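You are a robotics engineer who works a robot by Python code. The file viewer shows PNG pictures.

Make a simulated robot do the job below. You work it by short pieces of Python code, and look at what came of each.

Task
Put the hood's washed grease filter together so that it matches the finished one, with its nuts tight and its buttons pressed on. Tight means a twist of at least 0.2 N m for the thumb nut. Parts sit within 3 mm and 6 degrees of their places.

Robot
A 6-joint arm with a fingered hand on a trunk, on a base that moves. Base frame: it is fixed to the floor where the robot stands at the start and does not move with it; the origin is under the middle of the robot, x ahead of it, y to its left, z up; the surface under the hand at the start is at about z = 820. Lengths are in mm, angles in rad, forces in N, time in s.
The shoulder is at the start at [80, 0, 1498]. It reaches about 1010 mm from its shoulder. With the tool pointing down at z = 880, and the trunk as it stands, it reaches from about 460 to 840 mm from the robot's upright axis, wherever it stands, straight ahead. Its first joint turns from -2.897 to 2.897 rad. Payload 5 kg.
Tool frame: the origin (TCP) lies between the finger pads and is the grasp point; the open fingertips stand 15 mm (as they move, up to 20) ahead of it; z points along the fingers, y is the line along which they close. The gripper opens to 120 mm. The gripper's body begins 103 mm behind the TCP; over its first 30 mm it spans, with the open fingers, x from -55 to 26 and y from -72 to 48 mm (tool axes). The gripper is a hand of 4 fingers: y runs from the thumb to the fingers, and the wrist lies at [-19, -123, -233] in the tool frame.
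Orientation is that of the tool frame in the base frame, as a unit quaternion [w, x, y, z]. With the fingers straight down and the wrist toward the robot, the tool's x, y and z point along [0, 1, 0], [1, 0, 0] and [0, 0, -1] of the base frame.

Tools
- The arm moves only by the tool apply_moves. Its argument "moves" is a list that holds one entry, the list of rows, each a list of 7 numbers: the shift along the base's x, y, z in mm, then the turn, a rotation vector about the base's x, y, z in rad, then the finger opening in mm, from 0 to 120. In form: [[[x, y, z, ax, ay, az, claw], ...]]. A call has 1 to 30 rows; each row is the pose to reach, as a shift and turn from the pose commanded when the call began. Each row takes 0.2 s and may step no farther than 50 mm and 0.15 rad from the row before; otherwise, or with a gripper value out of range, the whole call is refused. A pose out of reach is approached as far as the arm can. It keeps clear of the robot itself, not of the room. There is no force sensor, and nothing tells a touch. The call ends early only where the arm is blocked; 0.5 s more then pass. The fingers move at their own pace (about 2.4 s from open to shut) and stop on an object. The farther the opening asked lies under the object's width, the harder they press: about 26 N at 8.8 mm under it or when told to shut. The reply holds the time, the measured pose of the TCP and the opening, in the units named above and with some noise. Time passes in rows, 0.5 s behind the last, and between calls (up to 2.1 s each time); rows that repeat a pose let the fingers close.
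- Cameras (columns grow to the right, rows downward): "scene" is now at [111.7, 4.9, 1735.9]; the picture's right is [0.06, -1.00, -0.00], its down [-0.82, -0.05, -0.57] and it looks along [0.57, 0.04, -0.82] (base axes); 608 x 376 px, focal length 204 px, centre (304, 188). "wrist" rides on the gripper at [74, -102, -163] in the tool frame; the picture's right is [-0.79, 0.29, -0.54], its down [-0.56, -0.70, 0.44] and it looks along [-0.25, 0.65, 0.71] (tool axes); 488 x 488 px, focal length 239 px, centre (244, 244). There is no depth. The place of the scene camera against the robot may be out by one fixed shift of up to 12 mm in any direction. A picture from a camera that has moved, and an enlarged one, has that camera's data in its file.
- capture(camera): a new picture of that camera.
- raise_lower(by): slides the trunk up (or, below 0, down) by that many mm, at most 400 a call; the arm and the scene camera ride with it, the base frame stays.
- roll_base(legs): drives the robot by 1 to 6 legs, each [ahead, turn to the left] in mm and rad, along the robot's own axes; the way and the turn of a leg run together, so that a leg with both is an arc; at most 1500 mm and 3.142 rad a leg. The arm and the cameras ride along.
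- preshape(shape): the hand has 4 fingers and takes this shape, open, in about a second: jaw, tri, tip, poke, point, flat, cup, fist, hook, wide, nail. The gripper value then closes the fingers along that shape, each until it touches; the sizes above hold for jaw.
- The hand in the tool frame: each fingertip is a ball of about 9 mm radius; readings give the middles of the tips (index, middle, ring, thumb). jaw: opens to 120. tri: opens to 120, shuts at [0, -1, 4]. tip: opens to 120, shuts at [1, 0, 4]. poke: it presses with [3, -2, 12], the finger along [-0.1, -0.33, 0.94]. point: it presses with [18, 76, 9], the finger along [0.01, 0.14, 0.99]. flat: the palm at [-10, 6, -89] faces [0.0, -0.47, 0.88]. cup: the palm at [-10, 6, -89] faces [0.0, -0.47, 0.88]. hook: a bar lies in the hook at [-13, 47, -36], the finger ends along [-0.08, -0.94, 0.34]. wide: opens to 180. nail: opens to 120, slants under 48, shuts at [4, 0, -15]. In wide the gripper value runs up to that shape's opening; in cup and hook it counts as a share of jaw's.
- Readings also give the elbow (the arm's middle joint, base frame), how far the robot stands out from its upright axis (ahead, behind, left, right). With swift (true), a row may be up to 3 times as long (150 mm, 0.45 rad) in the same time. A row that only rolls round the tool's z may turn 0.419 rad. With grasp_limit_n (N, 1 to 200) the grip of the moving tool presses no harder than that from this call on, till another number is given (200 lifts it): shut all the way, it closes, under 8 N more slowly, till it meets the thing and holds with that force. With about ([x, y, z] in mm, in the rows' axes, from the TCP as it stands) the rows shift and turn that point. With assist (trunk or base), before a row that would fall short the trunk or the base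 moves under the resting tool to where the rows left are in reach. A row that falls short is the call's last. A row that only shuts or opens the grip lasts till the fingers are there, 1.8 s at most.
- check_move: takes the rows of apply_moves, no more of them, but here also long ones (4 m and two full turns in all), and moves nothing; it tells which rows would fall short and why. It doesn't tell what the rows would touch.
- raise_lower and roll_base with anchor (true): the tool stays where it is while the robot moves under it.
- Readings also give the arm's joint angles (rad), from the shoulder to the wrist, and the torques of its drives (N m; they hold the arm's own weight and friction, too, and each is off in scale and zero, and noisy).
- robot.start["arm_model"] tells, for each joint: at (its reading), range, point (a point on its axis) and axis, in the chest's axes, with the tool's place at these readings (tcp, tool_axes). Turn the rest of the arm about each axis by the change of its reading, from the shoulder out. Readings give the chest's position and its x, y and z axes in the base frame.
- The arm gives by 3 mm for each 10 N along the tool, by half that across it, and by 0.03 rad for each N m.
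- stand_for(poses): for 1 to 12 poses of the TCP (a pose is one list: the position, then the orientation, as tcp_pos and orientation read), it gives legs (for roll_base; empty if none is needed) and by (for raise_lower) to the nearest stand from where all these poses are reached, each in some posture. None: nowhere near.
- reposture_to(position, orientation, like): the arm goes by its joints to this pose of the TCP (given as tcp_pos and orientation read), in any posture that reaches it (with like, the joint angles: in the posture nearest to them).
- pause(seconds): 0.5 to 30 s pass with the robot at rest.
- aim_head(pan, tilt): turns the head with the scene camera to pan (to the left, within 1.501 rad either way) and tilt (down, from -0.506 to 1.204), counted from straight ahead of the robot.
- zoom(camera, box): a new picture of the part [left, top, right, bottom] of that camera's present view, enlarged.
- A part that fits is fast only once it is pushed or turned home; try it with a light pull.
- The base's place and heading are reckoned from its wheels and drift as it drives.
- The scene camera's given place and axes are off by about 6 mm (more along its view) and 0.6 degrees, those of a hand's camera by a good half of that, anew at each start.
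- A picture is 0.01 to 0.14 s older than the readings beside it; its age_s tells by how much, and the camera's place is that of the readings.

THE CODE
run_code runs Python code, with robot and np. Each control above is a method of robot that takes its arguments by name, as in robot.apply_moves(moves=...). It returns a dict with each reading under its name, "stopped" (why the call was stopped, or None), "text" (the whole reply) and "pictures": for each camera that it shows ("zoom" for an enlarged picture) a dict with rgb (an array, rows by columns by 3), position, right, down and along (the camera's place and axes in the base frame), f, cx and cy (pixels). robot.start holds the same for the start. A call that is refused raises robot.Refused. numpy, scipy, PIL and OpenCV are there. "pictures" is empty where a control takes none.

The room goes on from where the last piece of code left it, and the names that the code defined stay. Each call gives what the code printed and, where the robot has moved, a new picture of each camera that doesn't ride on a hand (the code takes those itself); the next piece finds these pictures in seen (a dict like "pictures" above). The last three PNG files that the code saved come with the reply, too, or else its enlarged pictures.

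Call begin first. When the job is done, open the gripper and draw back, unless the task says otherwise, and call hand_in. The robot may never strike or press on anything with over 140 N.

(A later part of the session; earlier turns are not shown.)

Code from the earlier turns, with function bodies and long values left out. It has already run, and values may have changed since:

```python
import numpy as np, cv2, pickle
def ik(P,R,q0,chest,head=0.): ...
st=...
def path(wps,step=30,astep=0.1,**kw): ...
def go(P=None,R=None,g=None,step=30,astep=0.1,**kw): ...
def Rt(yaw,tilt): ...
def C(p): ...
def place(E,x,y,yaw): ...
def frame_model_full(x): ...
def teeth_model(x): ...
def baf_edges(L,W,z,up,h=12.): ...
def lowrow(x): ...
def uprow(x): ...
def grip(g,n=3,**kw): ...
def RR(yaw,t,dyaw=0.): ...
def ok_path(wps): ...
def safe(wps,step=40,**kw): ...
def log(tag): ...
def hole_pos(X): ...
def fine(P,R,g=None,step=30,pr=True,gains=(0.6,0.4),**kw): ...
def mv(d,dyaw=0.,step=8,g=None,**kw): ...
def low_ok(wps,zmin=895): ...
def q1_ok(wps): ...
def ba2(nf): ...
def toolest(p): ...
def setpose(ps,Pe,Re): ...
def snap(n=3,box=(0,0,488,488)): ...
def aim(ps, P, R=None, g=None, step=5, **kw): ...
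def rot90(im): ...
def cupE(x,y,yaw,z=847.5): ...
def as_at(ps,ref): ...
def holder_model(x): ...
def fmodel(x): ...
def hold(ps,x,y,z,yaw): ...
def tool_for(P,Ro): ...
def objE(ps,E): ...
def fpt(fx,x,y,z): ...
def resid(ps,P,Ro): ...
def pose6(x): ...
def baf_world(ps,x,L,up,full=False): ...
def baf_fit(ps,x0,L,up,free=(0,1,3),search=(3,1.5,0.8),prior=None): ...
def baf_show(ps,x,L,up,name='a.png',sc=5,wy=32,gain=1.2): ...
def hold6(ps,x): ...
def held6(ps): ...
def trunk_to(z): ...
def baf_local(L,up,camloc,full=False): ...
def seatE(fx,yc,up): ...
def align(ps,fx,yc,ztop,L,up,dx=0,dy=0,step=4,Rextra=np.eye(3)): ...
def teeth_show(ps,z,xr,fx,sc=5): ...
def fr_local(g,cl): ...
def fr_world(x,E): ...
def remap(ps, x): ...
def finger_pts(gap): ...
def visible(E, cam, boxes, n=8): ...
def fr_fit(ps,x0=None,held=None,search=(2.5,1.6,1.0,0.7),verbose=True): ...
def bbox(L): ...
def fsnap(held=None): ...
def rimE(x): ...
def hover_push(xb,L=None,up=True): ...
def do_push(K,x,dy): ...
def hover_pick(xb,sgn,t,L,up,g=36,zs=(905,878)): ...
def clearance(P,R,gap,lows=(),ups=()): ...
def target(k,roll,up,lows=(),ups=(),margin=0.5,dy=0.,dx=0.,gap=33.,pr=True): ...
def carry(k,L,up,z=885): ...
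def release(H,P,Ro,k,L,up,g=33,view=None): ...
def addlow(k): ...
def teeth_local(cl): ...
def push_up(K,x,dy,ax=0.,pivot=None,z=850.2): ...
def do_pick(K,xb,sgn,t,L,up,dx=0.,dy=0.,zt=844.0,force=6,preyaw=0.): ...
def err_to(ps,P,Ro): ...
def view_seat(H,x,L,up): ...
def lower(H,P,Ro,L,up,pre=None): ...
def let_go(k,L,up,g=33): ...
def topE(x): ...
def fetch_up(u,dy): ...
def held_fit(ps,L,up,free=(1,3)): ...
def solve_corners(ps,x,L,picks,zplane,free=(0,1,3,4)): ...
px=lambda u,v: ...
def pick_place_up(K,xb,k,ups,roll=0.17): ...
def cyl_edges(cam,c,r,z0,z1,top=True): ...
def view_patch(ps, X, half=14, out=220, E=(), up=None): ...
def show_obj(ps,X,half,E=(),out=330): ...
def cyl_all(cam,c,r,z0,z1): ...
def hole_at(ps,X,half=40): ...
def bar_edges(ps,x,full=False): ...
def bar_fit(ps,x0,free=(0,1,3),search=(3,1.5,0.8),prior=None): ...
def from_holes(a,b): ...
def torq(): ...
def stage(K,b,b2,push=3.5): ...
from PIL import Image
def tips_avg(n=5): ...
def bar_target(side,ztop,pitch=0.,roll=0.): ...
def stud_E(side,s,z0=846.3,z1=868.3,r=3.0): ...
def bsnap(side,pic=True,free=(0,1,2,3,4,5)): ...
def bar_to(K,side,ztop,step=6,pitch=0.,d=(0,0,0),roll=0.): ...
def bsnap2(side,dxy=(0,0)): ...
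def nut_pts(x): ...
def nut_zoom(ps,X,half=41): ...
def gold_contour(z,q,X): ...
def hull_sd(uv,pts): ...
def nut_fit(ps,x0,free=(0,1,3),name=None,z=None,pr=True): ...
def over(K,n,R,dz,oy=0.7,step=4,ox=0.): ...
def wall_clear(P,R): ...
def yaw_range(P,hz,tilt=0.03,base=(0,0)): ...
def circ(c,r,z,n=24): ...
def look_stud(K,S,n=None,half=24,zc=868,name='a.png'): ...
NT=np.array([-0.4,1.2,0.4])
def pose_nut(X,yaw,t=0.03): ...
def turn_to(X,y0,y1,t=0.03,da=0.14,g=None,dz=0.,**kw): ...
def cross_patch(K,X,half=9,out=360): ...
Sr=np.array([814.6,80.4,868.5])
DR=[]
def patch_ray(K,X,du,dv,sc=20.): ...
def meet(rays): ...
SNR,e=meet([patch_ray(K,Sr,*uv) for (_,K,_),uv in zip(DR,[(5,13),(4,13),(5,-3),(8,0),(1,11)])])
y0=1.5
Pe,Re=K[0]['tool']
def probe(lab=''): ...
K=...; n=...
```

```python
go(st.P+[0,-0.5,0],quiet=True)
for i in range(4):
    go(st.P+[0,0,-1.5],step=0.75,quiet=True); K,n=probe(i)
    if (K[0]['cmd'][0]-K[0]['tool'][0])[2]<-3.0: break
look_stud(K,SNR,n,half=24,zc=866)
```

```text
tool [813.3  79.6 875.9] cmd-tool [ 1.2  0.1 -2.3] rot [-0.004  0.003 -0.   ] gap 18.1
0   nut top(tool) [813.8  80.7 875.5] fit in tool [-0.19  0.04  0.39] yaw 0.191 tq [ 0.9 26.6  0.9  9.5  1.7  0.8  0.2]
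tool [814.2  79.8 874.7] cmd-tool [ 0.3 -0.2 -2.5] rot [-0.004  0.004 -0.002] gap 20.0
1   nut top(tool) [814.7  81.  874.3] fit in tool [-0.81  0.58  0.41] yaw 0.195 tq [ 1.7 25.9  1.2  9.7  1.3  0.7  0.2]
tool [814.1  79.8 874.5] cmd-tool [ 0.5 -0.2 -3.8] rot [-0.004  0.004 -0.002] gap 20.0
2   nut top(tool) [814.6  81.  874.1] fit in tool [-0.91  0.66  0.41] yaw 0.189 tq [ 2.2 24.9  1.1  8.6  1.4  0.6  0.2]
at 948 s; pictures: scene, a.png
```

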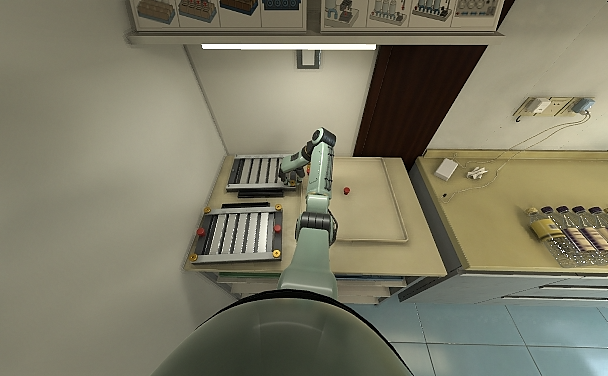

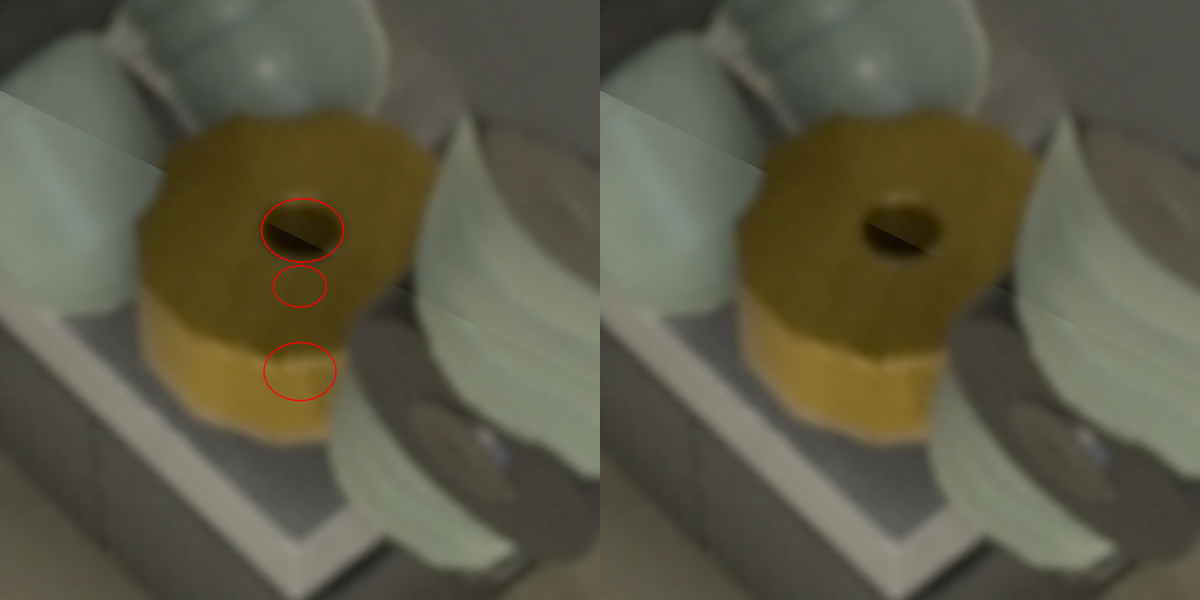

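```python
Xc=st.P+st.R@NT; print(Xc)
Xc=np.array([SNR[0]+0.6,SNR[1]+0.5,Xc[2]+0.3])
y0=1.5; ims=[]
for yw in (0.5,-0.5,-1.5):
    turn_to(Xc,y0,yw); y0=yw; K,n=probe(yw); ims.append(view_patch(K,np.array([*SNR[:2],866]),half=26,out=400,E=circ(n,3.2,n[2])))
Image.fromarray(np.hstack(ims)).save('a.png')
```

```text
[815.054  80.795 870.276]
tool [813.6  81.  874.4] cmd-tool [ 0.3 -0.7 -3.4] rot [-0.002  0.004 -0.006] gap 19.8
0.5   nut top(tool) [814.9  81.3 874. ] fit in tool [-1.57  0.6   0.4 ] yaw 0.263 tq [ 1.7 20.1  1.   9.5  0.8  1.4  0.2]
tool [813.9  81.8 874.2] cmd-tool [ 0.3 -0.3 -3.2] rot [ 0.004  0.006 -0.003] gap 19.2
-0.5   nut top(tool) [814.8  80.9 873.8] fit in tool [-0.86  1.34  0.4 ] yaw 0.281 tq [ 1.9 19.7  1.1  9.2 -0.3  1.3  0.2]
tool [813.5  81.4 872.6] cmd-tool [ 2.   0.5 -1.6] rot [ 0.009 -0.    -0.   ] gap 19.1
-1.5   nut top(tool) [813.2  80.1 872.2] fit in tool [-0.58  1.69  0.4 ] yaw 0.437 tq [ 1.3 22.3  1.5  8.  -0.4  0.2  0.2]
at 956 s; pictures: scene, a.png
```

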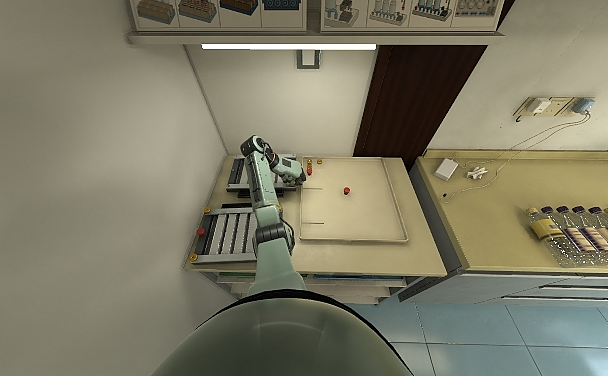

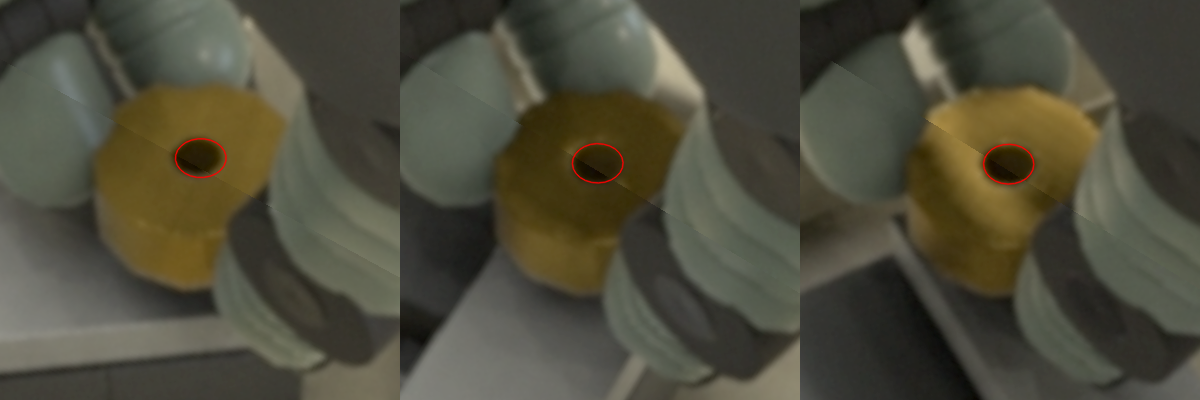

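```python
def nut_on(K,S,z0,pr=True):
    # nut on the stud's axis: only height, spin and a sideways nudge are free
    n=nut_fit(K,[S[0],S[1],z0,0,0,0],pr=False); o=C(K[0])['position']; d=n[:3]-o; hd=d[:2]/np.linalg.norm(d[:2])
    t=((np.array(S[:2])-o[:2])@hd)/(d[:2]@hd); X=o+t*d
    if pr: print('   nut top on axis',np.round(X,2),'spin',round(n[3],3))
    n[:3]=X; return n
grip(33); go(st.P+[0,0,1.0],quiet=True)
K=snap(n=2); n=nut_on(K,SNR,873); ims=[view_patch(K,np.array([*SNR[:2],866]),half=26,out=400,E=circ(n,3.2,n[2]))]
Xc=np.array([SNR[0]+0.8,SNR[1]+0.6,n[2]-1.8])
turn_to(Xc,-1.5,0); K=snap(n=2); n=nut_on(K,SNR,873); ims.append(view_patch(K,np.array([*SNR[:2],866]),half=26,out=400,E=circ(n,3.2,n[2])))
turn_to(Xc,0,1.5); K=snap(n=2); n=nut_on(K,SNR,873); ims.append(view_patch(K,np.array([*SNR[:2],866]),half=26,out=400,E=circ(n,3.2,n[2])))
Image.fromarray(np.hstack(ims)).save('a.png')
```

```text
gap 32.6 tips [11.4, 26.7, 5.3] [-0.2, -27.6, 4.6] tcp [814.3, 80.5, 872.3]
tool [814.1  81.8 872.9] cmd-tool [ 1.4  0.  -0.9] rot [ 0.007 -0.    -0.004] gap 32.6
   nut top on axis [814.02  80.39 873.65] spin 0.399
tool [812.3  80.4 874.6] cmd-tool [ 1.8  0.7 -2.4] rot [ 0.002  0.006 -0.002] gap 32.6
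   nut top on axis [814.15  79.49 873.86] spin 0.358
tool [814.3  78.1 874. ] cmd-tool [ 0.5  1.4 -1.8] rot [-0.009  0.002 -0.003] gap 32.6
   nut top on axis [815.26  79.49 872.23] spin 0.369
at 965 s; pictures: scene, a.png
```

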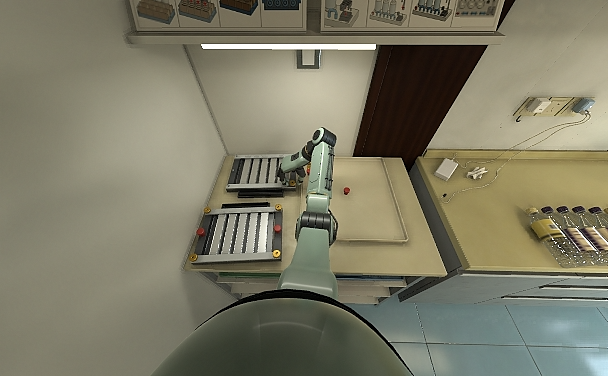

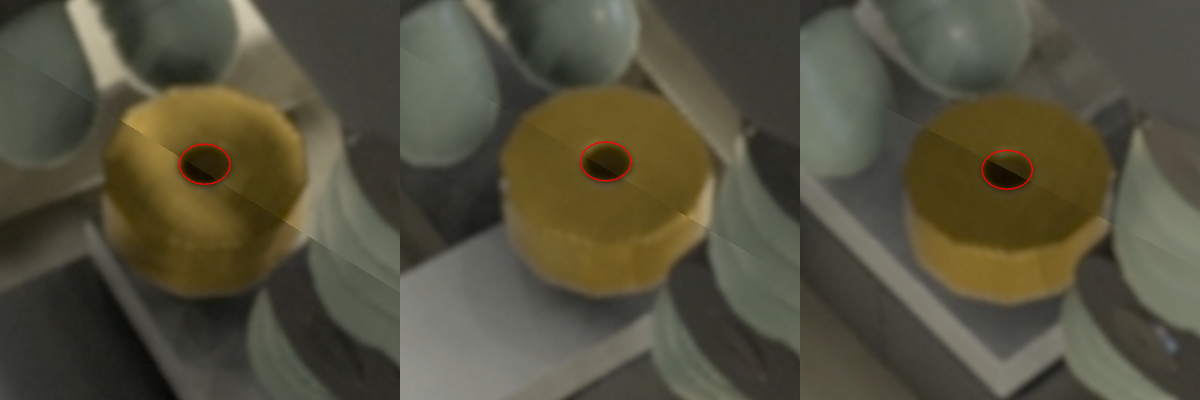

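```python
REF=[view_patch(K,np.array([*n[:2],862]),half=28,out=560)]
def stroke(S,ztop,ya,yb,F=8,press=1.0,ff=(0.8,0.6,-1.8),gopen=33,t=0.03,da=0.14,back=True,mid=None):
    Xc=np.array([S[0],S[1],ztop])+ff
    go(*pose_nut(Xc,ya,t),step=3,quiet=True); grip(0,grasp_limit_n=F)
    ys=[yb] if mid is None else list(mid)+[yb]; y=ya; first=True
    for yy in ys:
        turn_to(Xc,y,yy,t=t,da=da,dz=-press if first else 0); 
        if first: Xc=Xc-[0,0,press]
        first=False; y=yy
        K,n=probe(round(yy,2))
    grip(gopen)
    if back: turn_to(Xc,yb,ya,t=t,dz=press)
stroke(SNR,873.2,1.5,-1.5,mid=(0.5,-0.5),press=1.5)
K=snap(n=2); n=nut_on(K,SNR,872); REF.append(view_patch(K,np.array([*n[:2],862]),half=28,out=560))
Image.fromarray(np.hstack(REF[-2:])).save('a.png')
```

```text
gap 17.0 tips [12.0, 16.6, 4.9] [-0.8, -19.7, 3.8] tcp [816.4, 79.0, 873.2]
tool [812.8  80.  872.5] cmd-tool [ 1.3  0.4 -2.3] rot [-0.001  0.003  0.   ] gap 18.1
0.5   nut top(tool) [814.1  80.3 872.2] fit in tool [-1.39  2.3   0.45] yaw 0.394 tq [ 1.3 19.9  1.8  9.   1.2  1.4  0.3]
tool [813.2  82.3 872.9] cmd-tool [ 1.3 -0.6 -2.7] rot [0.004 0.008 0.001] gap 18.2
-0.5   nut top(tool) [814.1  81.3 872.6] fit in tool [-1.17  2.62  0.44] yaw 0.451 tq [-0.1 20.3  1.8 10.   0.4  1.6  0.4]
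tool [814.4  81.3 872.6] cmd-tool [ 1.3  0.6 -2.3] rot [ 0.009 -0.002 -0.003] gap 18.7
-1.5   nut top(tool) [814.1  80.1 872.2] fit in tool [-1.09  2.53  0.4 ] yaw 0.452 tq [ 0.2 24.2  1.2  9.4 -0.2  0.6  0.2]
gap 33.2 tips [11.5, 26.3, 5.1] [-0.1, -26.0, 3.1] tcp [814.3, 81.4, 871.6]
tool [814.9  79.3 873.3] cmd-tool [-0.   0.2 -1.5] rot [-0.002  0.002  0.003] gap 33.2
   nut top on axis [815.23  79.5  874.83] spin 0.441
at 981 s; pictures: scene, a.png
```

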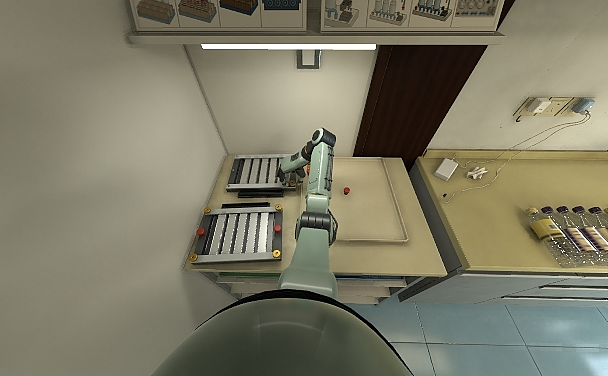

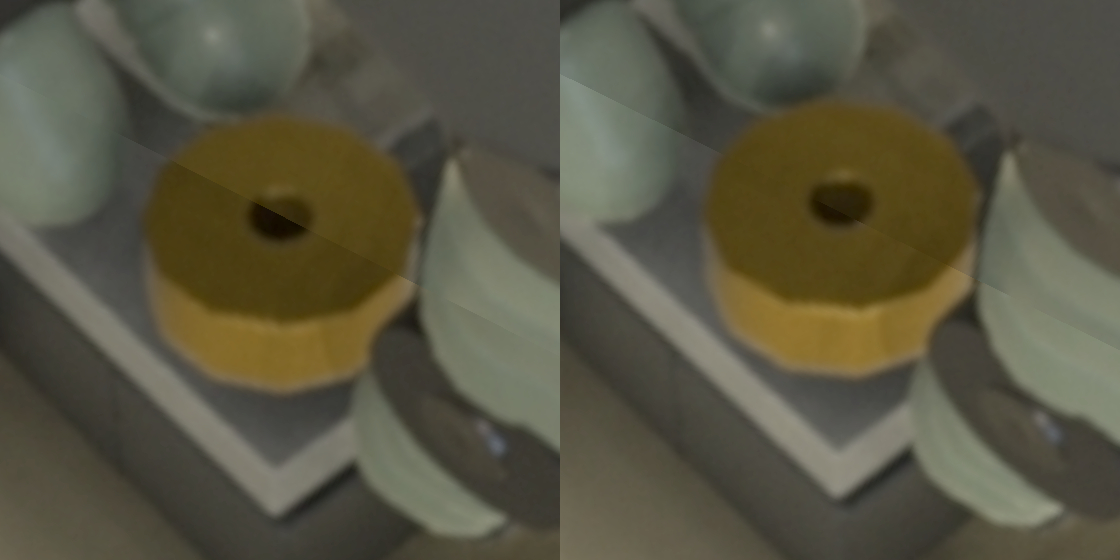

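```python
def refpic(K,n): return view_patch(K,np.array([*n[:2],862]),half=28,out=560)
go(*pose_nut(np.array([SNR[0],SNR[1],874.0])+(0.5,0.6,-1.6),1.5),quiet=True); grip(0,grasp_limit_n=5)
K,n=probe('held'); a=refpic(K,SNR)
go(st.P+[0,0,3.5],step=1,quiet=True); K,n=probe('pulled'); b_=refpic(K,SNR)
go(st.P+[0,0,-3.5],step=1,quiet=True); K,n=probe('back')
Image.fromarray(np.hstack([a,b_])).save('a.png')
```

```text
gap 20.1 tips [11.3, 17.9, 5.0] [0.0, -21.1, 3.5] tcp [814.7, 79.6, 873.3]
tool [814.2  79.5 874. ] cmd-tool [ 0.4  0.  -1.2] rot [-0.003 -0.     0.003] gap 20.1
held   nut top(tool) [814.7  80.7 873.6] fit in tool [-0.61  0.66  0.4 ] yaw 0.443 tq [ 1.2 26.4  1.4  9.6  1.7  0.7  0.3]
tool [813.2  79.4 876.9] cmd-tool [ 1.3  0.2 -0.6] rot [-0.002 -0.     0.002] gap 18.9
pulled   nut top(tool) [813.7  80.5 876.5] fit in tool [ 0.3  -1.01  0.37] yaw 0.444 tq [ 2.5 29.3  1.4 11.2  1.8  1.   0.2]
tool [813.5  79.6 875. ] cmd-tool [ 1.1 -0.  -2.2] rot [-0.003  0.002  0.002] gap 19.1
back   nut top(tool) [814.   80.7 874.6] fit in tool [-0.4  -0.27  0.39] yaw 0.454 tq [ 1.6 24.6  1.4  8.6  1.1  1.   0.2]
at 987 s; pictures: scene, a.png
```

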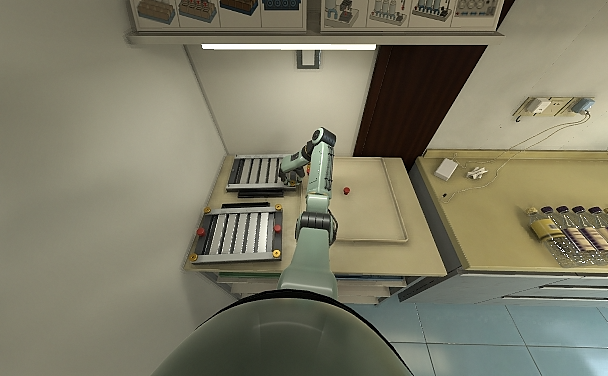

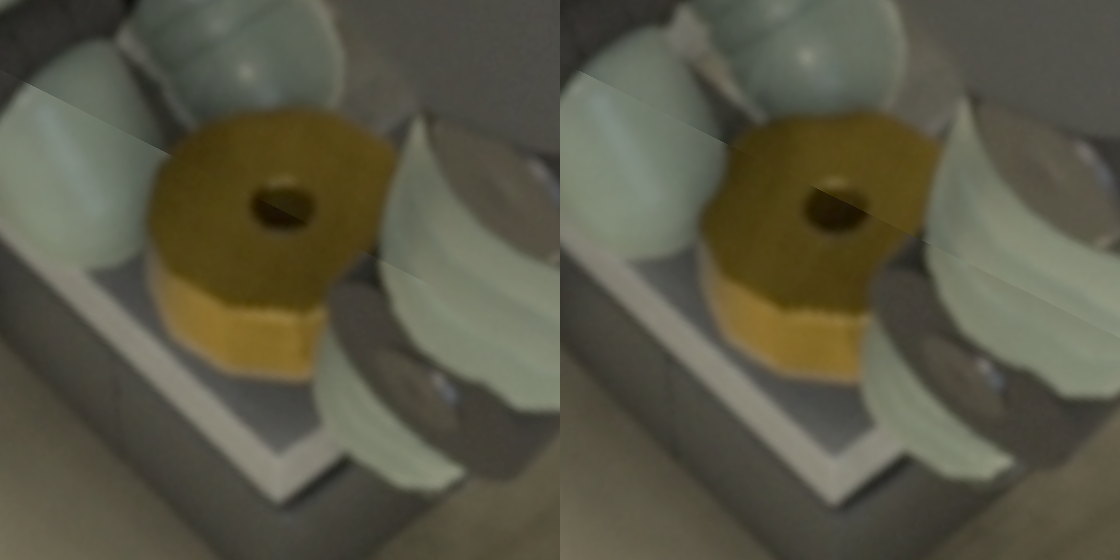

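```python
import io,contextlib
def quiet(f,*a,**k):
    with contextlib.redirect_stdout(io.StringIO()): return f(*a,**k)
def stroke(S,ztop,ya,yb,F=8,press=0.5,ff=(0.7,0.6,-1.8),gopen=33,t=0.03,da=0.145,back=True,nseg=2):
    Xc=np.array([S[0],S[1],ztop])+ff
    go(*pose_nut(Xc,ya,t),step=3,quiet=True); quiet(grip,0,grasp_limit_n=F)
    log=[]; y=ya
    def rec():
        K=quiet(snap,n=1); Pe,Re=K[0]['tool']; n=nut_fit(K,[*(Pe+Re@NT),0,0,0],pr=False); hy=np.arctan2(Re[1,1],Re[0,1])
        log.append((round(hy,2),round((n[3]-hy)%(np.pi/6),2),round(float(torq()[6]),2),np.round(K[0]['cmd'][0]-Pe,1).tolist(),np.round(Re.T@(n[:3]-Pe),1)[:2].tolist(),st.last['finger_gap']))
    rec()
    for k in range(1,nseg+1):
        yy=ya+(yb-ya)*k/nseg; turn_to(Xc,y,yy,t=t,da=da,dz=-press/nseg); Xc=Xc-[0,0,press/nseg]; y=yy; rec()
    quiet(grip,gopen)
    if back: turn_to(Xc,yb,ya,t=t,dz=press)
    for l in log: print('   ',*l)
quiet(grip,33)
REF=[]; zt=873.6
for i in range(4):
    print('stroke',i); stroke(SNR,zt,1.5,-1.5); zt-=0.5
    K=quiet(snap,n=2); n=nut_on(K,SNR,zt); REF.append(refpic(K,n))
Image.fromarray(np.vstack([np.hstack(REF[:2]),np.hstack(REF[2:])])).save('a.png')
```

```text
stroke 0
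    1.5 0.48 0.2 [0.2, 0.8, -0.8] [-1.4, 1.9] 17.3
    0.01 0.05 0.28 [1.0, -0.3, -1.8] [-1.4, 1.2] 18.1
    -1.5 0.1 0.09 [0.5, 0.2, -2.1] [-0.8, 0.8] 18.1
   nut top on axis [814.54  80.1  873.64] spin 0.195
stroke 1
    1.5 0.27 0.19 [0.2, -0.5, -2.2] [0.5, 0.4] 18.9
    0.0 0.33 0.47 [-0.1, 1.8, -1.5] [-0.1, 1.0] 19.3
    -1.5 0.35 0.27 [1.0, 0.6, -1.8] [-0.3, 1.0] 19.0
   nut top on axis [814.3   80.32 871.74] spin 0.377
stroke 2
    1.5 0.36 0.29 [0.9, 1.0, -2.3] [-0.7, 1.3] 19.5
    0.01 0.37 0.4 [0.7, 0.4, -1.6] [-0.6, 1.0] 20.0
    -1.5 0.41 0.21 [0.5, -0.1, -2.8] [0.1, 1.6] 19.3
   nut top on axis [814.83  79.85 870.86] spin 0.481
stroke 3
    1.5 0.1 0.29 [1.1, 0.7, -0.8] [-0.4, 1.7] 18.8
    0.0 0.22 0.43 [1.1, 1.5, -1.8] [-0.5, 1.5] 19.3
    -1.5 0.18 0.3 [2.8, 0.6, -1.1] [0.0, 1.9] 19.0
   nut top on axis [814.89  79.81 872.02] spin 0.319
at 1055 s; pictures: scene, a.png
```

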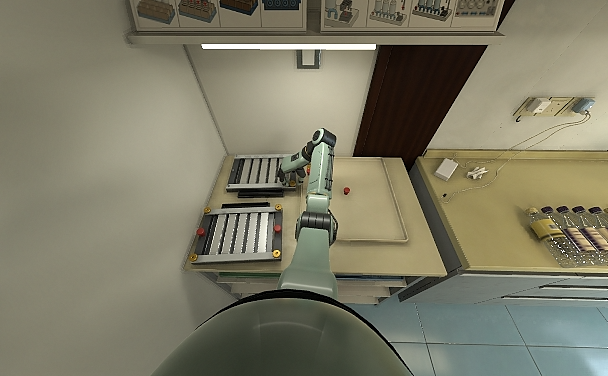

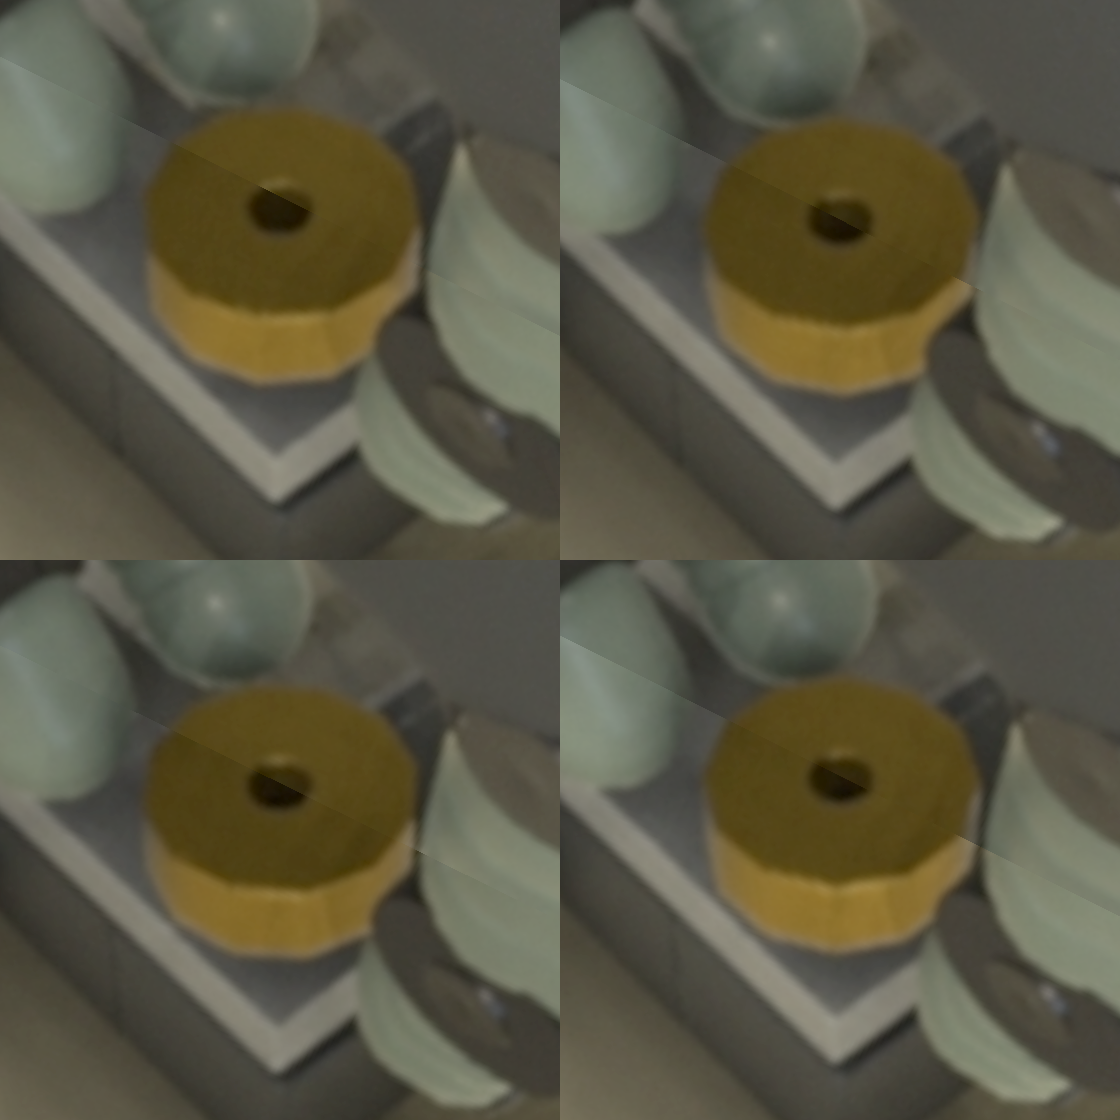

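```python
REF=[]; zt=871.6
for i in range(2):
    print('stroke',i); stroke(SNR,zt,1.5,-1.5,nseg=4); zt-=0.4
    K=quiet(snap,n=2); n=nut_on(K,SNR,zt); REF.append(refpic(K,n))
Image.fromarray(np.hstack(REF[:2])).save('a.png')
```

```text
stroke 0
    1.5 0.33 0.28 [0.0, 0.5, -2.3] [0.0, 0.3] 17.6
    0.75 0.33 0.3 [-0.0, 1.2, -2.5] [-0.1, 0.2] 19.3
    0.0 0.35 0.22 [0.9, 1.6, -2.1] [-0.2, 0.3] 18.1
    -0.75 0.38 0.28 [0.8, 0.3, -1.5] [-0.3, 1.0] 18.2
    -1.5 0.39 0.23 [1.5, 0.7, -2.2] [-0.0, 0.7] 17.6
   nut top on axis [814.31  80.3  870.49] spin 0.446
stroke 1
    1.5 0.5 0.26 [0.6, 1.5, -1.8] [-0.4, 0.8] 18.1
    0.75 0.06 0.3 [1.6, -0.6, -1.6] [-1.0, 1.1] 18.3
    0.0 0.12 0.17 [0.8, 0.1, -2.6] [-0.6, 0.6] 16.8
    -0.75 0.14 0.07 [1.2, -0.2, -2.0] [-1.1, 1.6] 18.9
    -1.49 0.11 0.12 [0.2, 1.7, -1.9] [-1.1, 0.9] 18.4
   nut top on axis [814.52  80.13 871.13] spin 0.254
at 1091 s; pictures: scene, a.png
```

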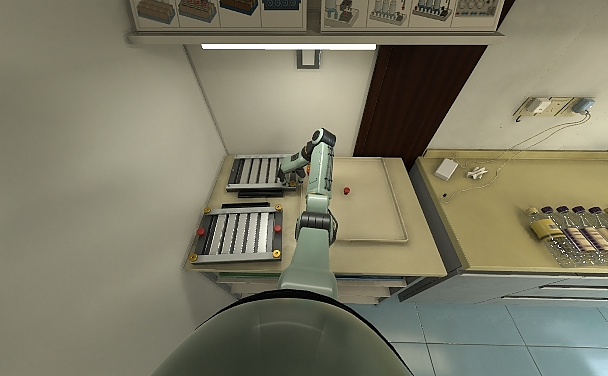

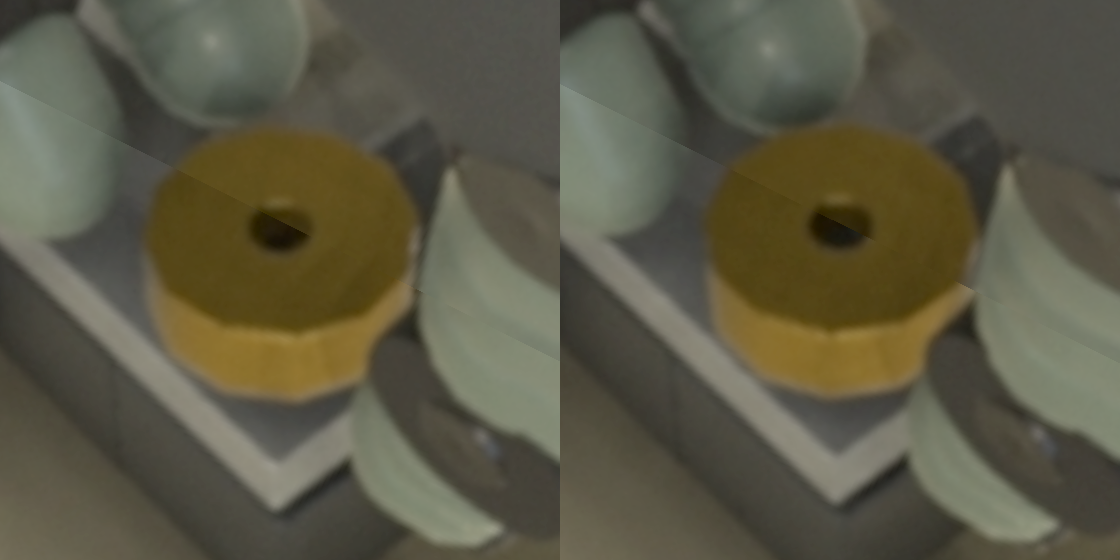

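```python
REF=[]; zt=871.2
for i in range(2):
    print('stroke',i); stroke(SNR,zt,1.5,-1.5,nseg=6,ff=(0.7,0.6,-1.3)); zt-=0.4
    K=quiet(snap,n=2); n=nut_on(K,SNR,zt); REF.append(refpic(K,n))
Image.fromarray(np.hstack(REF[:2])).save('a.png')
```

```text
stroke 0
    1.5 0.3 0.22 [0.3, -0.0, -2.3] [0.4, -0.2] 18.0
    1.01 0.31 0.18 [-0.1, 0.8, -1.9] [0.3, -0.2] 17.6
    0.5 0.34 0.23 [-0.1, 1.2, -1.0] [0.3, 0.2] 18.4
    0.01 0.34 0.43 [0.5, 0.6, -2.4] [-0.2, 0.2] 18.8
    -0.5 0.35 0.23 [0.6, 1.1, -1.9] [-0.0, 0.6] 18.8
    -1.0 0.34 0.24 [0.9, 0.8, -1.4] [0.1, 0.5] 19.1
    -1.5 0.36 0.16 [1.0, 0.7, -1.9] [-0.0, 0.2] 17.8
   nut top on axis [814.33  80.29 868.99] spin 0.457
stroke 1
    1.5 0.51 0.25 [1.7, 0.5, -1.0] [-0.4, 0.2] 19.2
    1.01 0.06 0.22 [1.8, 0.5, -1.8] [-0.8, 0.7] 18.5
    0.51 0.08 0.21 [2.0, 0.1, -2.1] [-0.7, 0.5] 18.7
    0.01 0.12 0.21 [0.1, -0.5, -1.6] [-0.7, 0.2] 19.4
    -0.49 0.14 0.24 [0.7, -0.4, -1.9] [-0.7, 0.5] 19.4
    -1.0 0.14 0.23 [0.7, 1.4, -1.8] [-0.4, 0.5] 19.5
    -1.5 0.15 0.25 [0.5, 1.2, -1.4] [-0.5, 0.5] 19.5
   nut top on axis [814.77  79.91 869.53] spin 0.236
at 1131 s; pictures: scene, a.png
```

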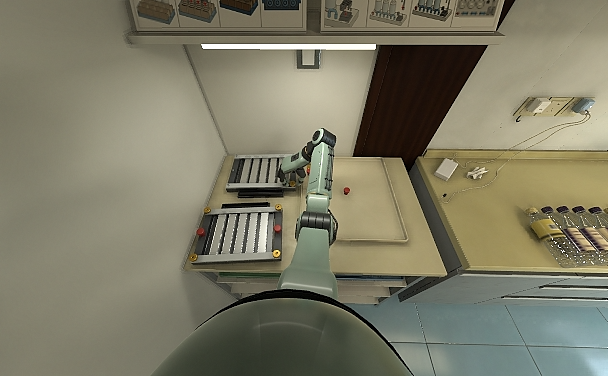

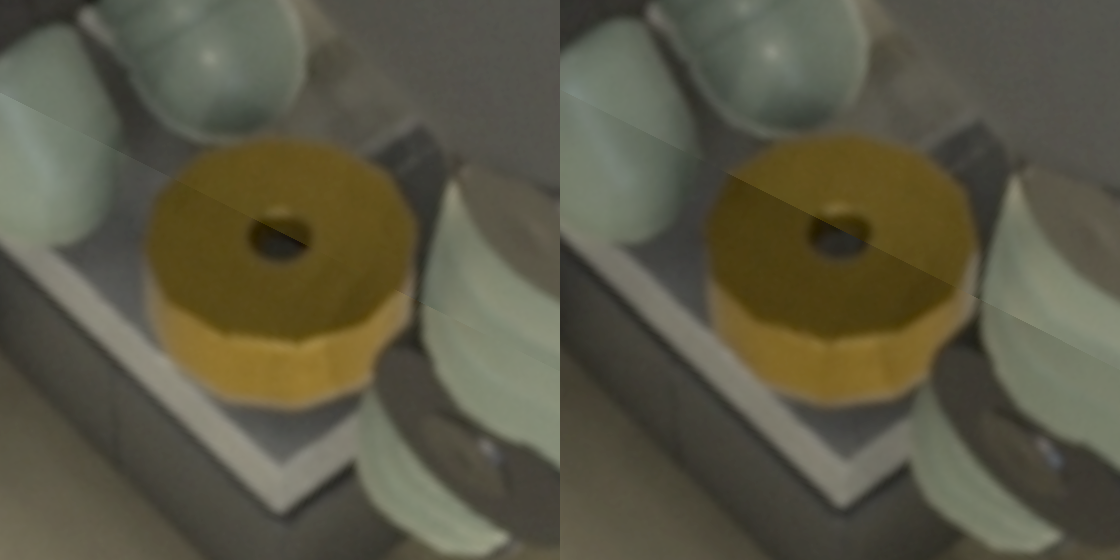

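```python
REF=[]; zt=870.3
for i in range(2):
    print('stroke',i); stroke(SNR,zt,1.5,-1.5,nseg=4,ff=(0.7,0.6,-1.3)); zt-=0.3
    K=quiet(snap,n=2); n=nut_on(K,SNR,zt); REF.append(refpic(K,n))
Image.fromarray(np.hstack(REF[:2])).save('a.png')
```

```text
stroke 0
    1.5 0.29 0.24 [1.3, 1.4, -1.5] [-0.4, 1.0] 18.7
    0.76 0.31 0.27 [1.0, 1.6, -2.0] [-0.1, 0.8] 17.9
    0.0 0.29 0.3 [1.0, 1.5, -2.1] [0.1, 0.7] 17.5
    -0.74 0.35 0.28 [2.1, 1.2, -2.2] [0.2, 0.7] 17.5
    -1.49 0.34 0.33 [1.9, 0.8, -1.5] [0.2, 0.7] 17.2
   nut top on axis [814.67  80.   870.91] spin 0.433
stroke 1
    1.5 0.48 0.32 [1.3, 1.5, -1.4] [-0.1, 0.5] 17.8
    0.75 0.11 0.25 [1.0, 0.9, -1.9] [-0.4, 0.7] 17.6
    0.01 0.26 0.23 [1.1, 1.4, -2.3] [0.2, 0.4] 19.1
    -0.75 0.49 0.22 [1.1, -0.4, -1.5] [-0.7, 0.9] 19.3
    -1.49 0.16 0.28 [1.8, 0.4, -1.4] [0.4, 0.9] 20.6
   nut top on axis [814.32  80.29 868.97] spin 0.293
at 1169 s; pictures: scene, a.png
```

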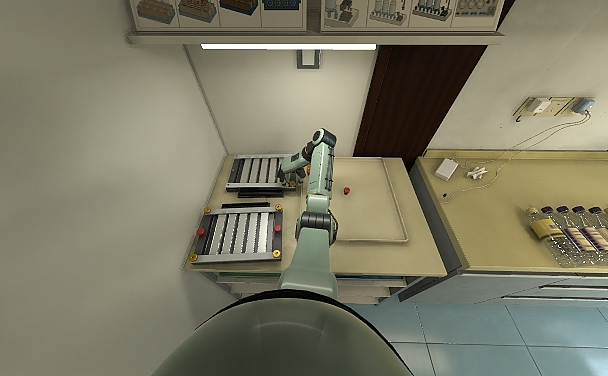

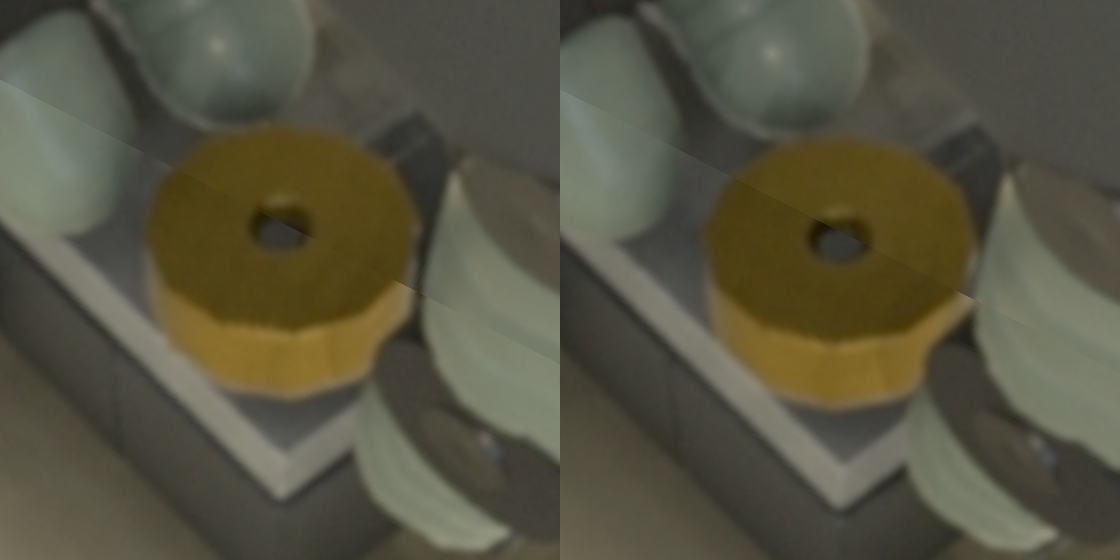

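```python
am=robot.start['arm_model']; TA=np.array(am['tool_axes']); print(TA)
ax7=np.array(am['axis'][6]); p7=np.array(am['point'][6])-np.array(am['tcp'])
print('axis7 in tool (rows)',TA@ax7,TA@p7,' (cols)',TA.T@ax7,TA.T@p7)
from scipy.spatial.transform import Rotation as Rot
def avg_read(n=8):
    T=[];Q=[]
    for i in range(n):
        r=robot.pause(seconds=0.5); T.append(r['joint torques']); w,x_,y_,z_=r['orientation']; Q.append(Rot.from_matrix(st.R@Rot.from_quat([x_,y_,z_,w]).as_matrix().T).as_rotvec())
    return np.mean(T,0),np.std(T,0),np.mean(Q,0)
def spin_now():
    K=quiet(snap,n=1); Pe,Re=K[0]['tool']; n=nut_fit(K,[*(Pe+Re@NT),0,0,0],pr=False); return n[3],Re.T@(n[:3]-Pe)
def twist_log(lab,n=8):
    T,sd,q=avg_read(n); s,nt=spin_now(); print(lab,'j5-7',np.round(T[4:],3),'sd7',round(sd[6],3),'lag z',round(q[2],4),'spin',round(s,3),'in tool',np.round(nt[:2],1)); return T
Xc=np.array([SNR[0],SNR[1],869.8])+(0.9,0.7,-1.6)
turn_to(Xc,1.5,0.6); twist_log('open')
grip(0,grasp_limit_n=20); twist_log('shut'); y0=0.6; ims=[]
for k in range(5):
    turn_to(Xc,y0,y0-0.1,da=0.03); y0-=0.1; twist_log(round(y0,2)); ims.append(nut_fit.im)
Image.fromarray(np.hstack([ims[0],ims[-1]])).save('a.png')
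```

```text
[[ 0.  1. -0.]
 [ 1.  0.  0.]
 [ 0. -0. -1.]]
axis7 in tool (rows) [0.    0.602 0.799] [ -19.435  -80.782 -177.104]  (cols) [-0.     0.602  0.798] [ -19.382  -80.835 -177.086]
open j5-7 [1.189 1.619 0.28 ] sd7 0.052 lag z -0.005 spin 0.291 in tool [0.8 0.2]
gap 18.6 tips [12.3, 16.6, 4.8] [-0.7, -18.9, 3.3] tcp [813.2, 79.1, 870.2]
shut j5-7 [1.376 2.038 0.218] sd7 0.049 lag z -0.0015 spin 0.278 in tool [0.6 0.3]
0.5 j5-7 [1.066 1.868 0.328] sd7 0.05 lag z -0.006 spin 0.257 in tool [0.1 0.4]
0.4 j5-7 [1.066 1.883 0.418] sd7 0.053 lag z -0.0104 spin 0.202 in tool [-0.1  0.5]
0.3 j5-7 [0.615 1.898 0.391] sd7 0.05 lag z -0.011 spin 0.103 in tool [-0.2  0.5]
0.2 j5-7 [0.572 1.944 0.411] sd7 0.024 lag z -0.011 spin 0.03 in tool [-0.4  0.2]
0.1 j5-7 [0.496 1.973 0.434] sd7 0.039 lag z -0.0076 spin 0.457 in tool [-0.6  0.2]
at 1210 s; pictures: scene, a.png
```

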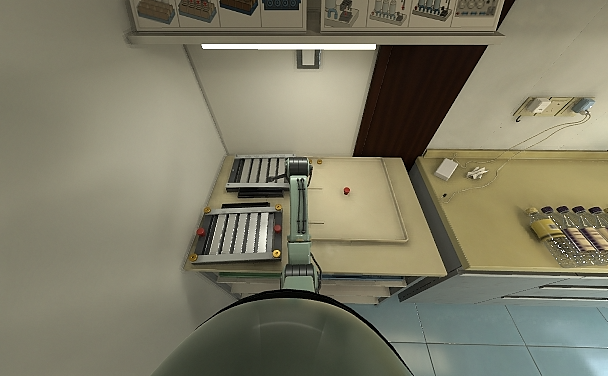

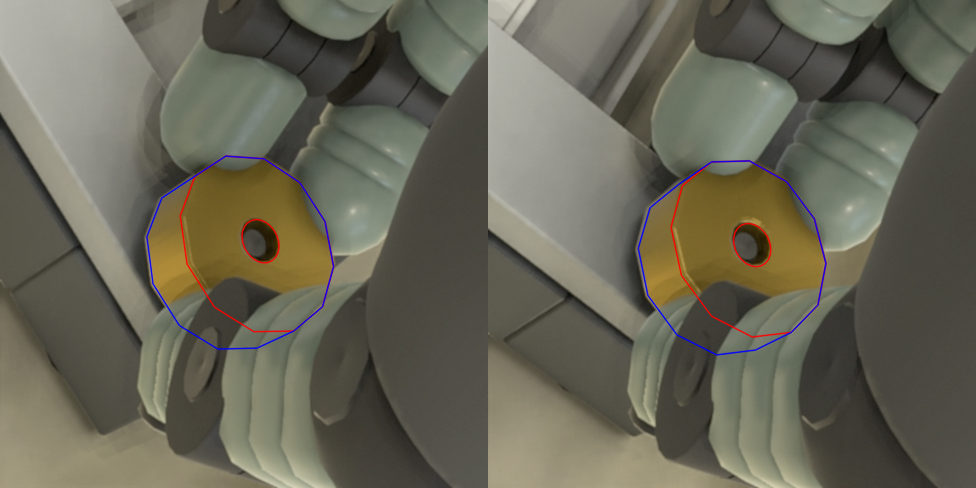

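```python
for k in range(6):
    turn_to(Xc,y0,y0-0.15,da=0.04); y0-=0.15; twist_log(round(y0,2),n=6); ims.append(nut_fit.im)
print(st.last['finger_gap'],st.last['fingertips'])
Image.fromarray(np.hstack([ims[-4],ims[-1]])).save('a.png')
```

```text
-0.05 j5-7 [0.345 1.948 0.478] sd7 0.034 lag z -0.0132 spin 0.298 in tool [-0.5  0.3]
-0.2 j5-7 [-0.193  2.415  0.482] sd7 0.04 lag z -0.0106 spin 0.18 in tool [-0.4  0.1]
-0.35 j5-7 [-1.07   1.478  0.232] sd7 0.119 lag z -0.0094 spin 0.127 in tool [-3.1  0.2]
-0.5 j5-7 [-2.085  0.84  -0.007] sd7 0.068 lag z -0.007 spin 0.141 in tool [-3.7  0.9]
-0.65 j5-7 [-2.602  0.607  0.015] sd7 0.042 lag z -0.011 spin 0.175 in tool [-3.6  1.2]
-0.8 j5-7 [-2.138  0.503  0.153] sd7 0.056 lag z -0.0116 spin 0.119 in tool [-3.8  0.5]
18.5 [[10.9, 14.3, 4.1], [-11.5, 19.7, 3.4], [-33.2, -5.1, -76.9], [2.5, -18.1, 3.2]]
at 1238 s; pictures: scene, a.png
```

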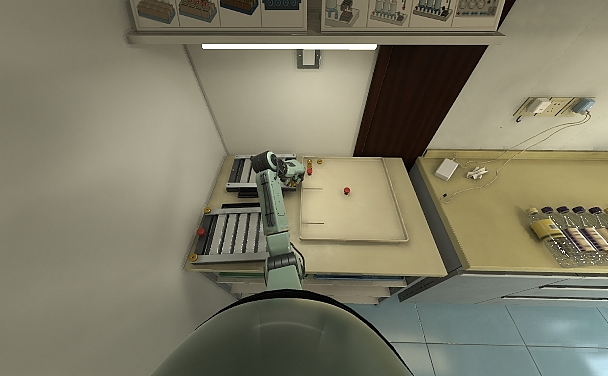

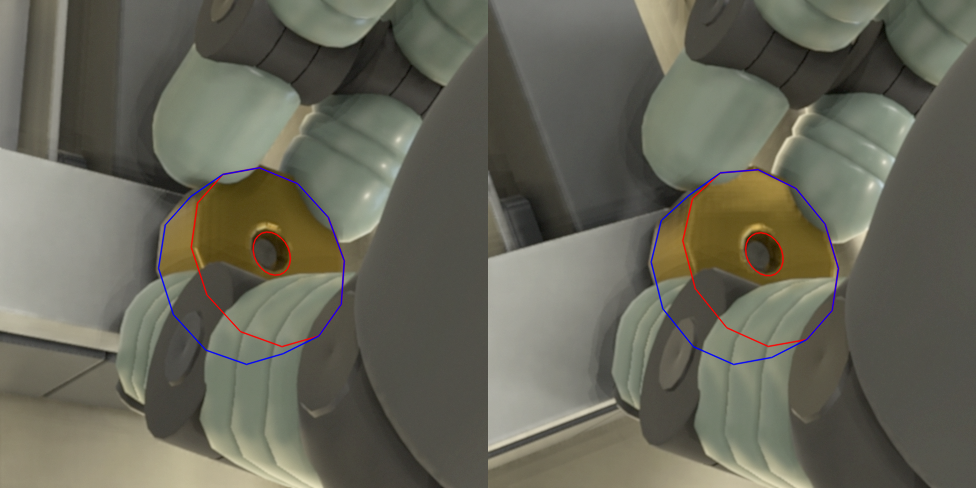

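```python
quiet(grip,33)
Xc=np.array([SNR[0],SNR[1],868.4])+(0.9,0.7,-1.6)
turn_to(Xc,y0,0.2); twist_log('open',n=6); ims=[nut_fit.im]
for rep_ in range(2):
    grip(0,grasp_limit_n=200); twist_log('shut',n=6); y0=0.2
    for k in range(3):
        turn_to(Xc,y0,y0-0.13,da=0.035); y0-=0.13; twist_log(round(y0,2),n=6)
    ims.append(nut_fit.im)
    quiet(grip,33); twist_log('open',n=6); turn_to(Xc,y0,0.2)
Image.fromarray(np.hstack(ims)).save('a.png')
```

```text
open j5-7 [0.67  1.882 0.287] sd7 0.016 lag z -0.007 spin 0.189 in tool [0.2 1.3]
gap 19.7 tips [12.3, 18.6, 3.5] [-0.9, -18.9, 3.1] tcp [812.3, 79.9, 868.8]
shut j5-7 [1.007 2.333 0.35 ] sd7 0.056 lag z -0.007 spin 0.159 in tool [0.2 1.1]
0.07 j5-7 [0.045 2.265 0.313] sd7 0.038 lag z -0.0093 spin 0.154 in tool [-0.5  1.3]
-0.06 j5-7 [-0.005  2.493  0.347] sd7 0.069 lag z -0.0052 spin 0.115 in tool [-0.8  0.8]
-0.19 j5-7 [-0.625  1.842  0.38 ] sd7 0.034 lag z -0.0129 spin 0.137 in tool [-0.8  1. ]
open j5-7 [0.123 1.945 0.318] sd7 0.074 lag z -0.0029 spin 0.17 in tool [-0.3  1.2]
gap 20.3 tips [11.3, 16.8, 4.2] [1.4, -20.0, 3.1] tcp [812.6, 81.0, 867.7]
shut j5-7 [0.317 2.623 0.212] sd7 0.077 lag z 0.0007 spin 0.113 in tool [-2.2  1.3]
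0.07 j5-7 [-0.33   3.183  0.213] sd7 0.039 lag z -0.0078 spin 0.154 in tool [-2.5  1.4]
-0.06 j5-7 [-0.897  2.018  0.29 ] sd7 0.032 lag z -0.0105 spin 0.103 in tool [-3.1  1.8]
-0.19 j5-7 [-1.142  2.16   0.335] sd7 0.043 lag z -0.0143 spin 0.018 in tool [-3.   1.8]
open j5-7 [0.113 1.952 0.267] sd7 0.038 lag z -0.0087 spin 0.093 in tool [-1.2  1.4]
at 1296 s; pictures: scene, a.png
```

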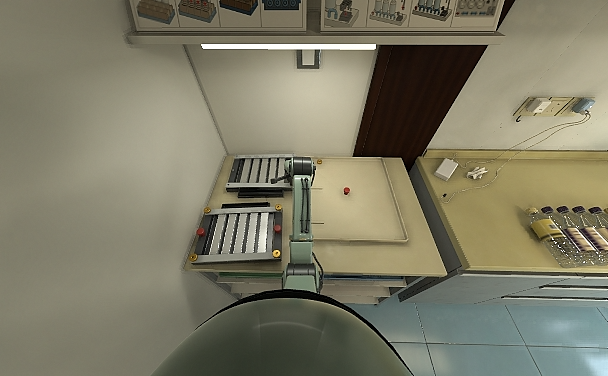

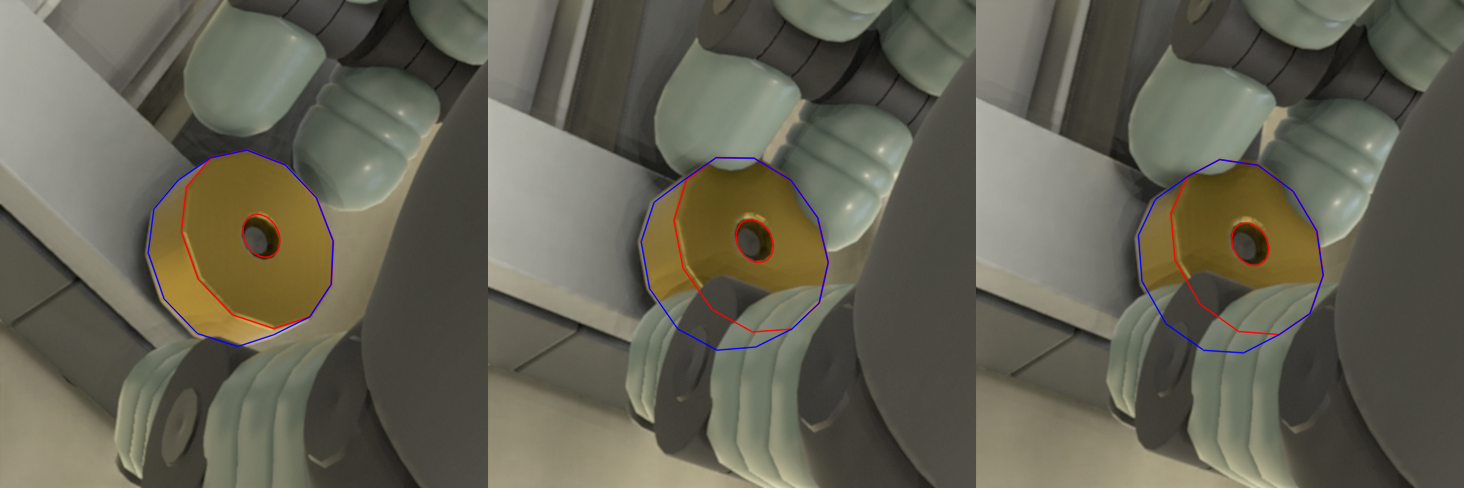

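```python
def jac(q):
    pts=np.array(am['point'],float); ax=np.array(am['axis'],float); tcp=np.array(am['tcp'],float); dq=np.array(q)-np.array(am['at'])
    for i in range(7):
        Rr=Rot.from_rotvec(ax[i]*dq[i]).as_matrix(); p=pts[i].copy()
        pts[i+1:]=(pts[i+1:]-p)@Rr.T+p; ax[i+1:]=ax[i+1:]@Rr.T; tcp=Rr@(tcp-p)+p
    return np.vstack([np.cross(ax,(tcp-pts)/1000).T,ax.T]),tcp
def twist_w(q):
    J,_=jac(q); A=J[:3,4:]; U,sv,Vt=np.linalg.svd(A); c=Vt[-1]; m=J[3:,4:]@c; c=c/-m[2]
    return c,sv,J[3:,4:]@c
ch=np.array(st.last['chest position']); q0=np.array(st.last['joint angles'])
for yw,d in ((-0.19,(-1.255,0.208,0.068)),(-0.19,(-0.748,-0.103,0.062)),(-0.2,(-0.193-0.118,2.415-1.95,0.482-0.29)),(-0.06,(-0.005-0.3,2.493-1.93,0.347-0.29))):
    q=ik(*pose_nut(Xc,yw),q0,ch)[0]; c,sv,m=twist_w(q); print(yw,np.round(c,3),np.round(sv,4),np.round(m,2),'clockwise twist',round(c@np.array(d),3))
Image.fromarray(nut_fit.im).save('a.png')
```

```text
-0.19 [-0.159 -0.127  1.162] [0.268 0.263 0.   ] [ 0.57 -0.02 -1.  ] clockwise twist 0.252
-0.19 [-0.159 -0.127  1.162] [0.268 0.263 0.   ] [ 0.57 -0.02 -1.  ] clockwise twist 0.204
-0.2 [-0.158 -0.129  1.161] [0.268 0.263 0.   ] [ 0.57 -0.02 -1.  ] clockwise twist 0.212
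-0.06 [-0.177 -0.103  1.167] [0.268 0.263 0.   ] [ 0.57  0.05 -1.  ] clockwise twist 0.062
at 1296 s; pictures: a.png
```

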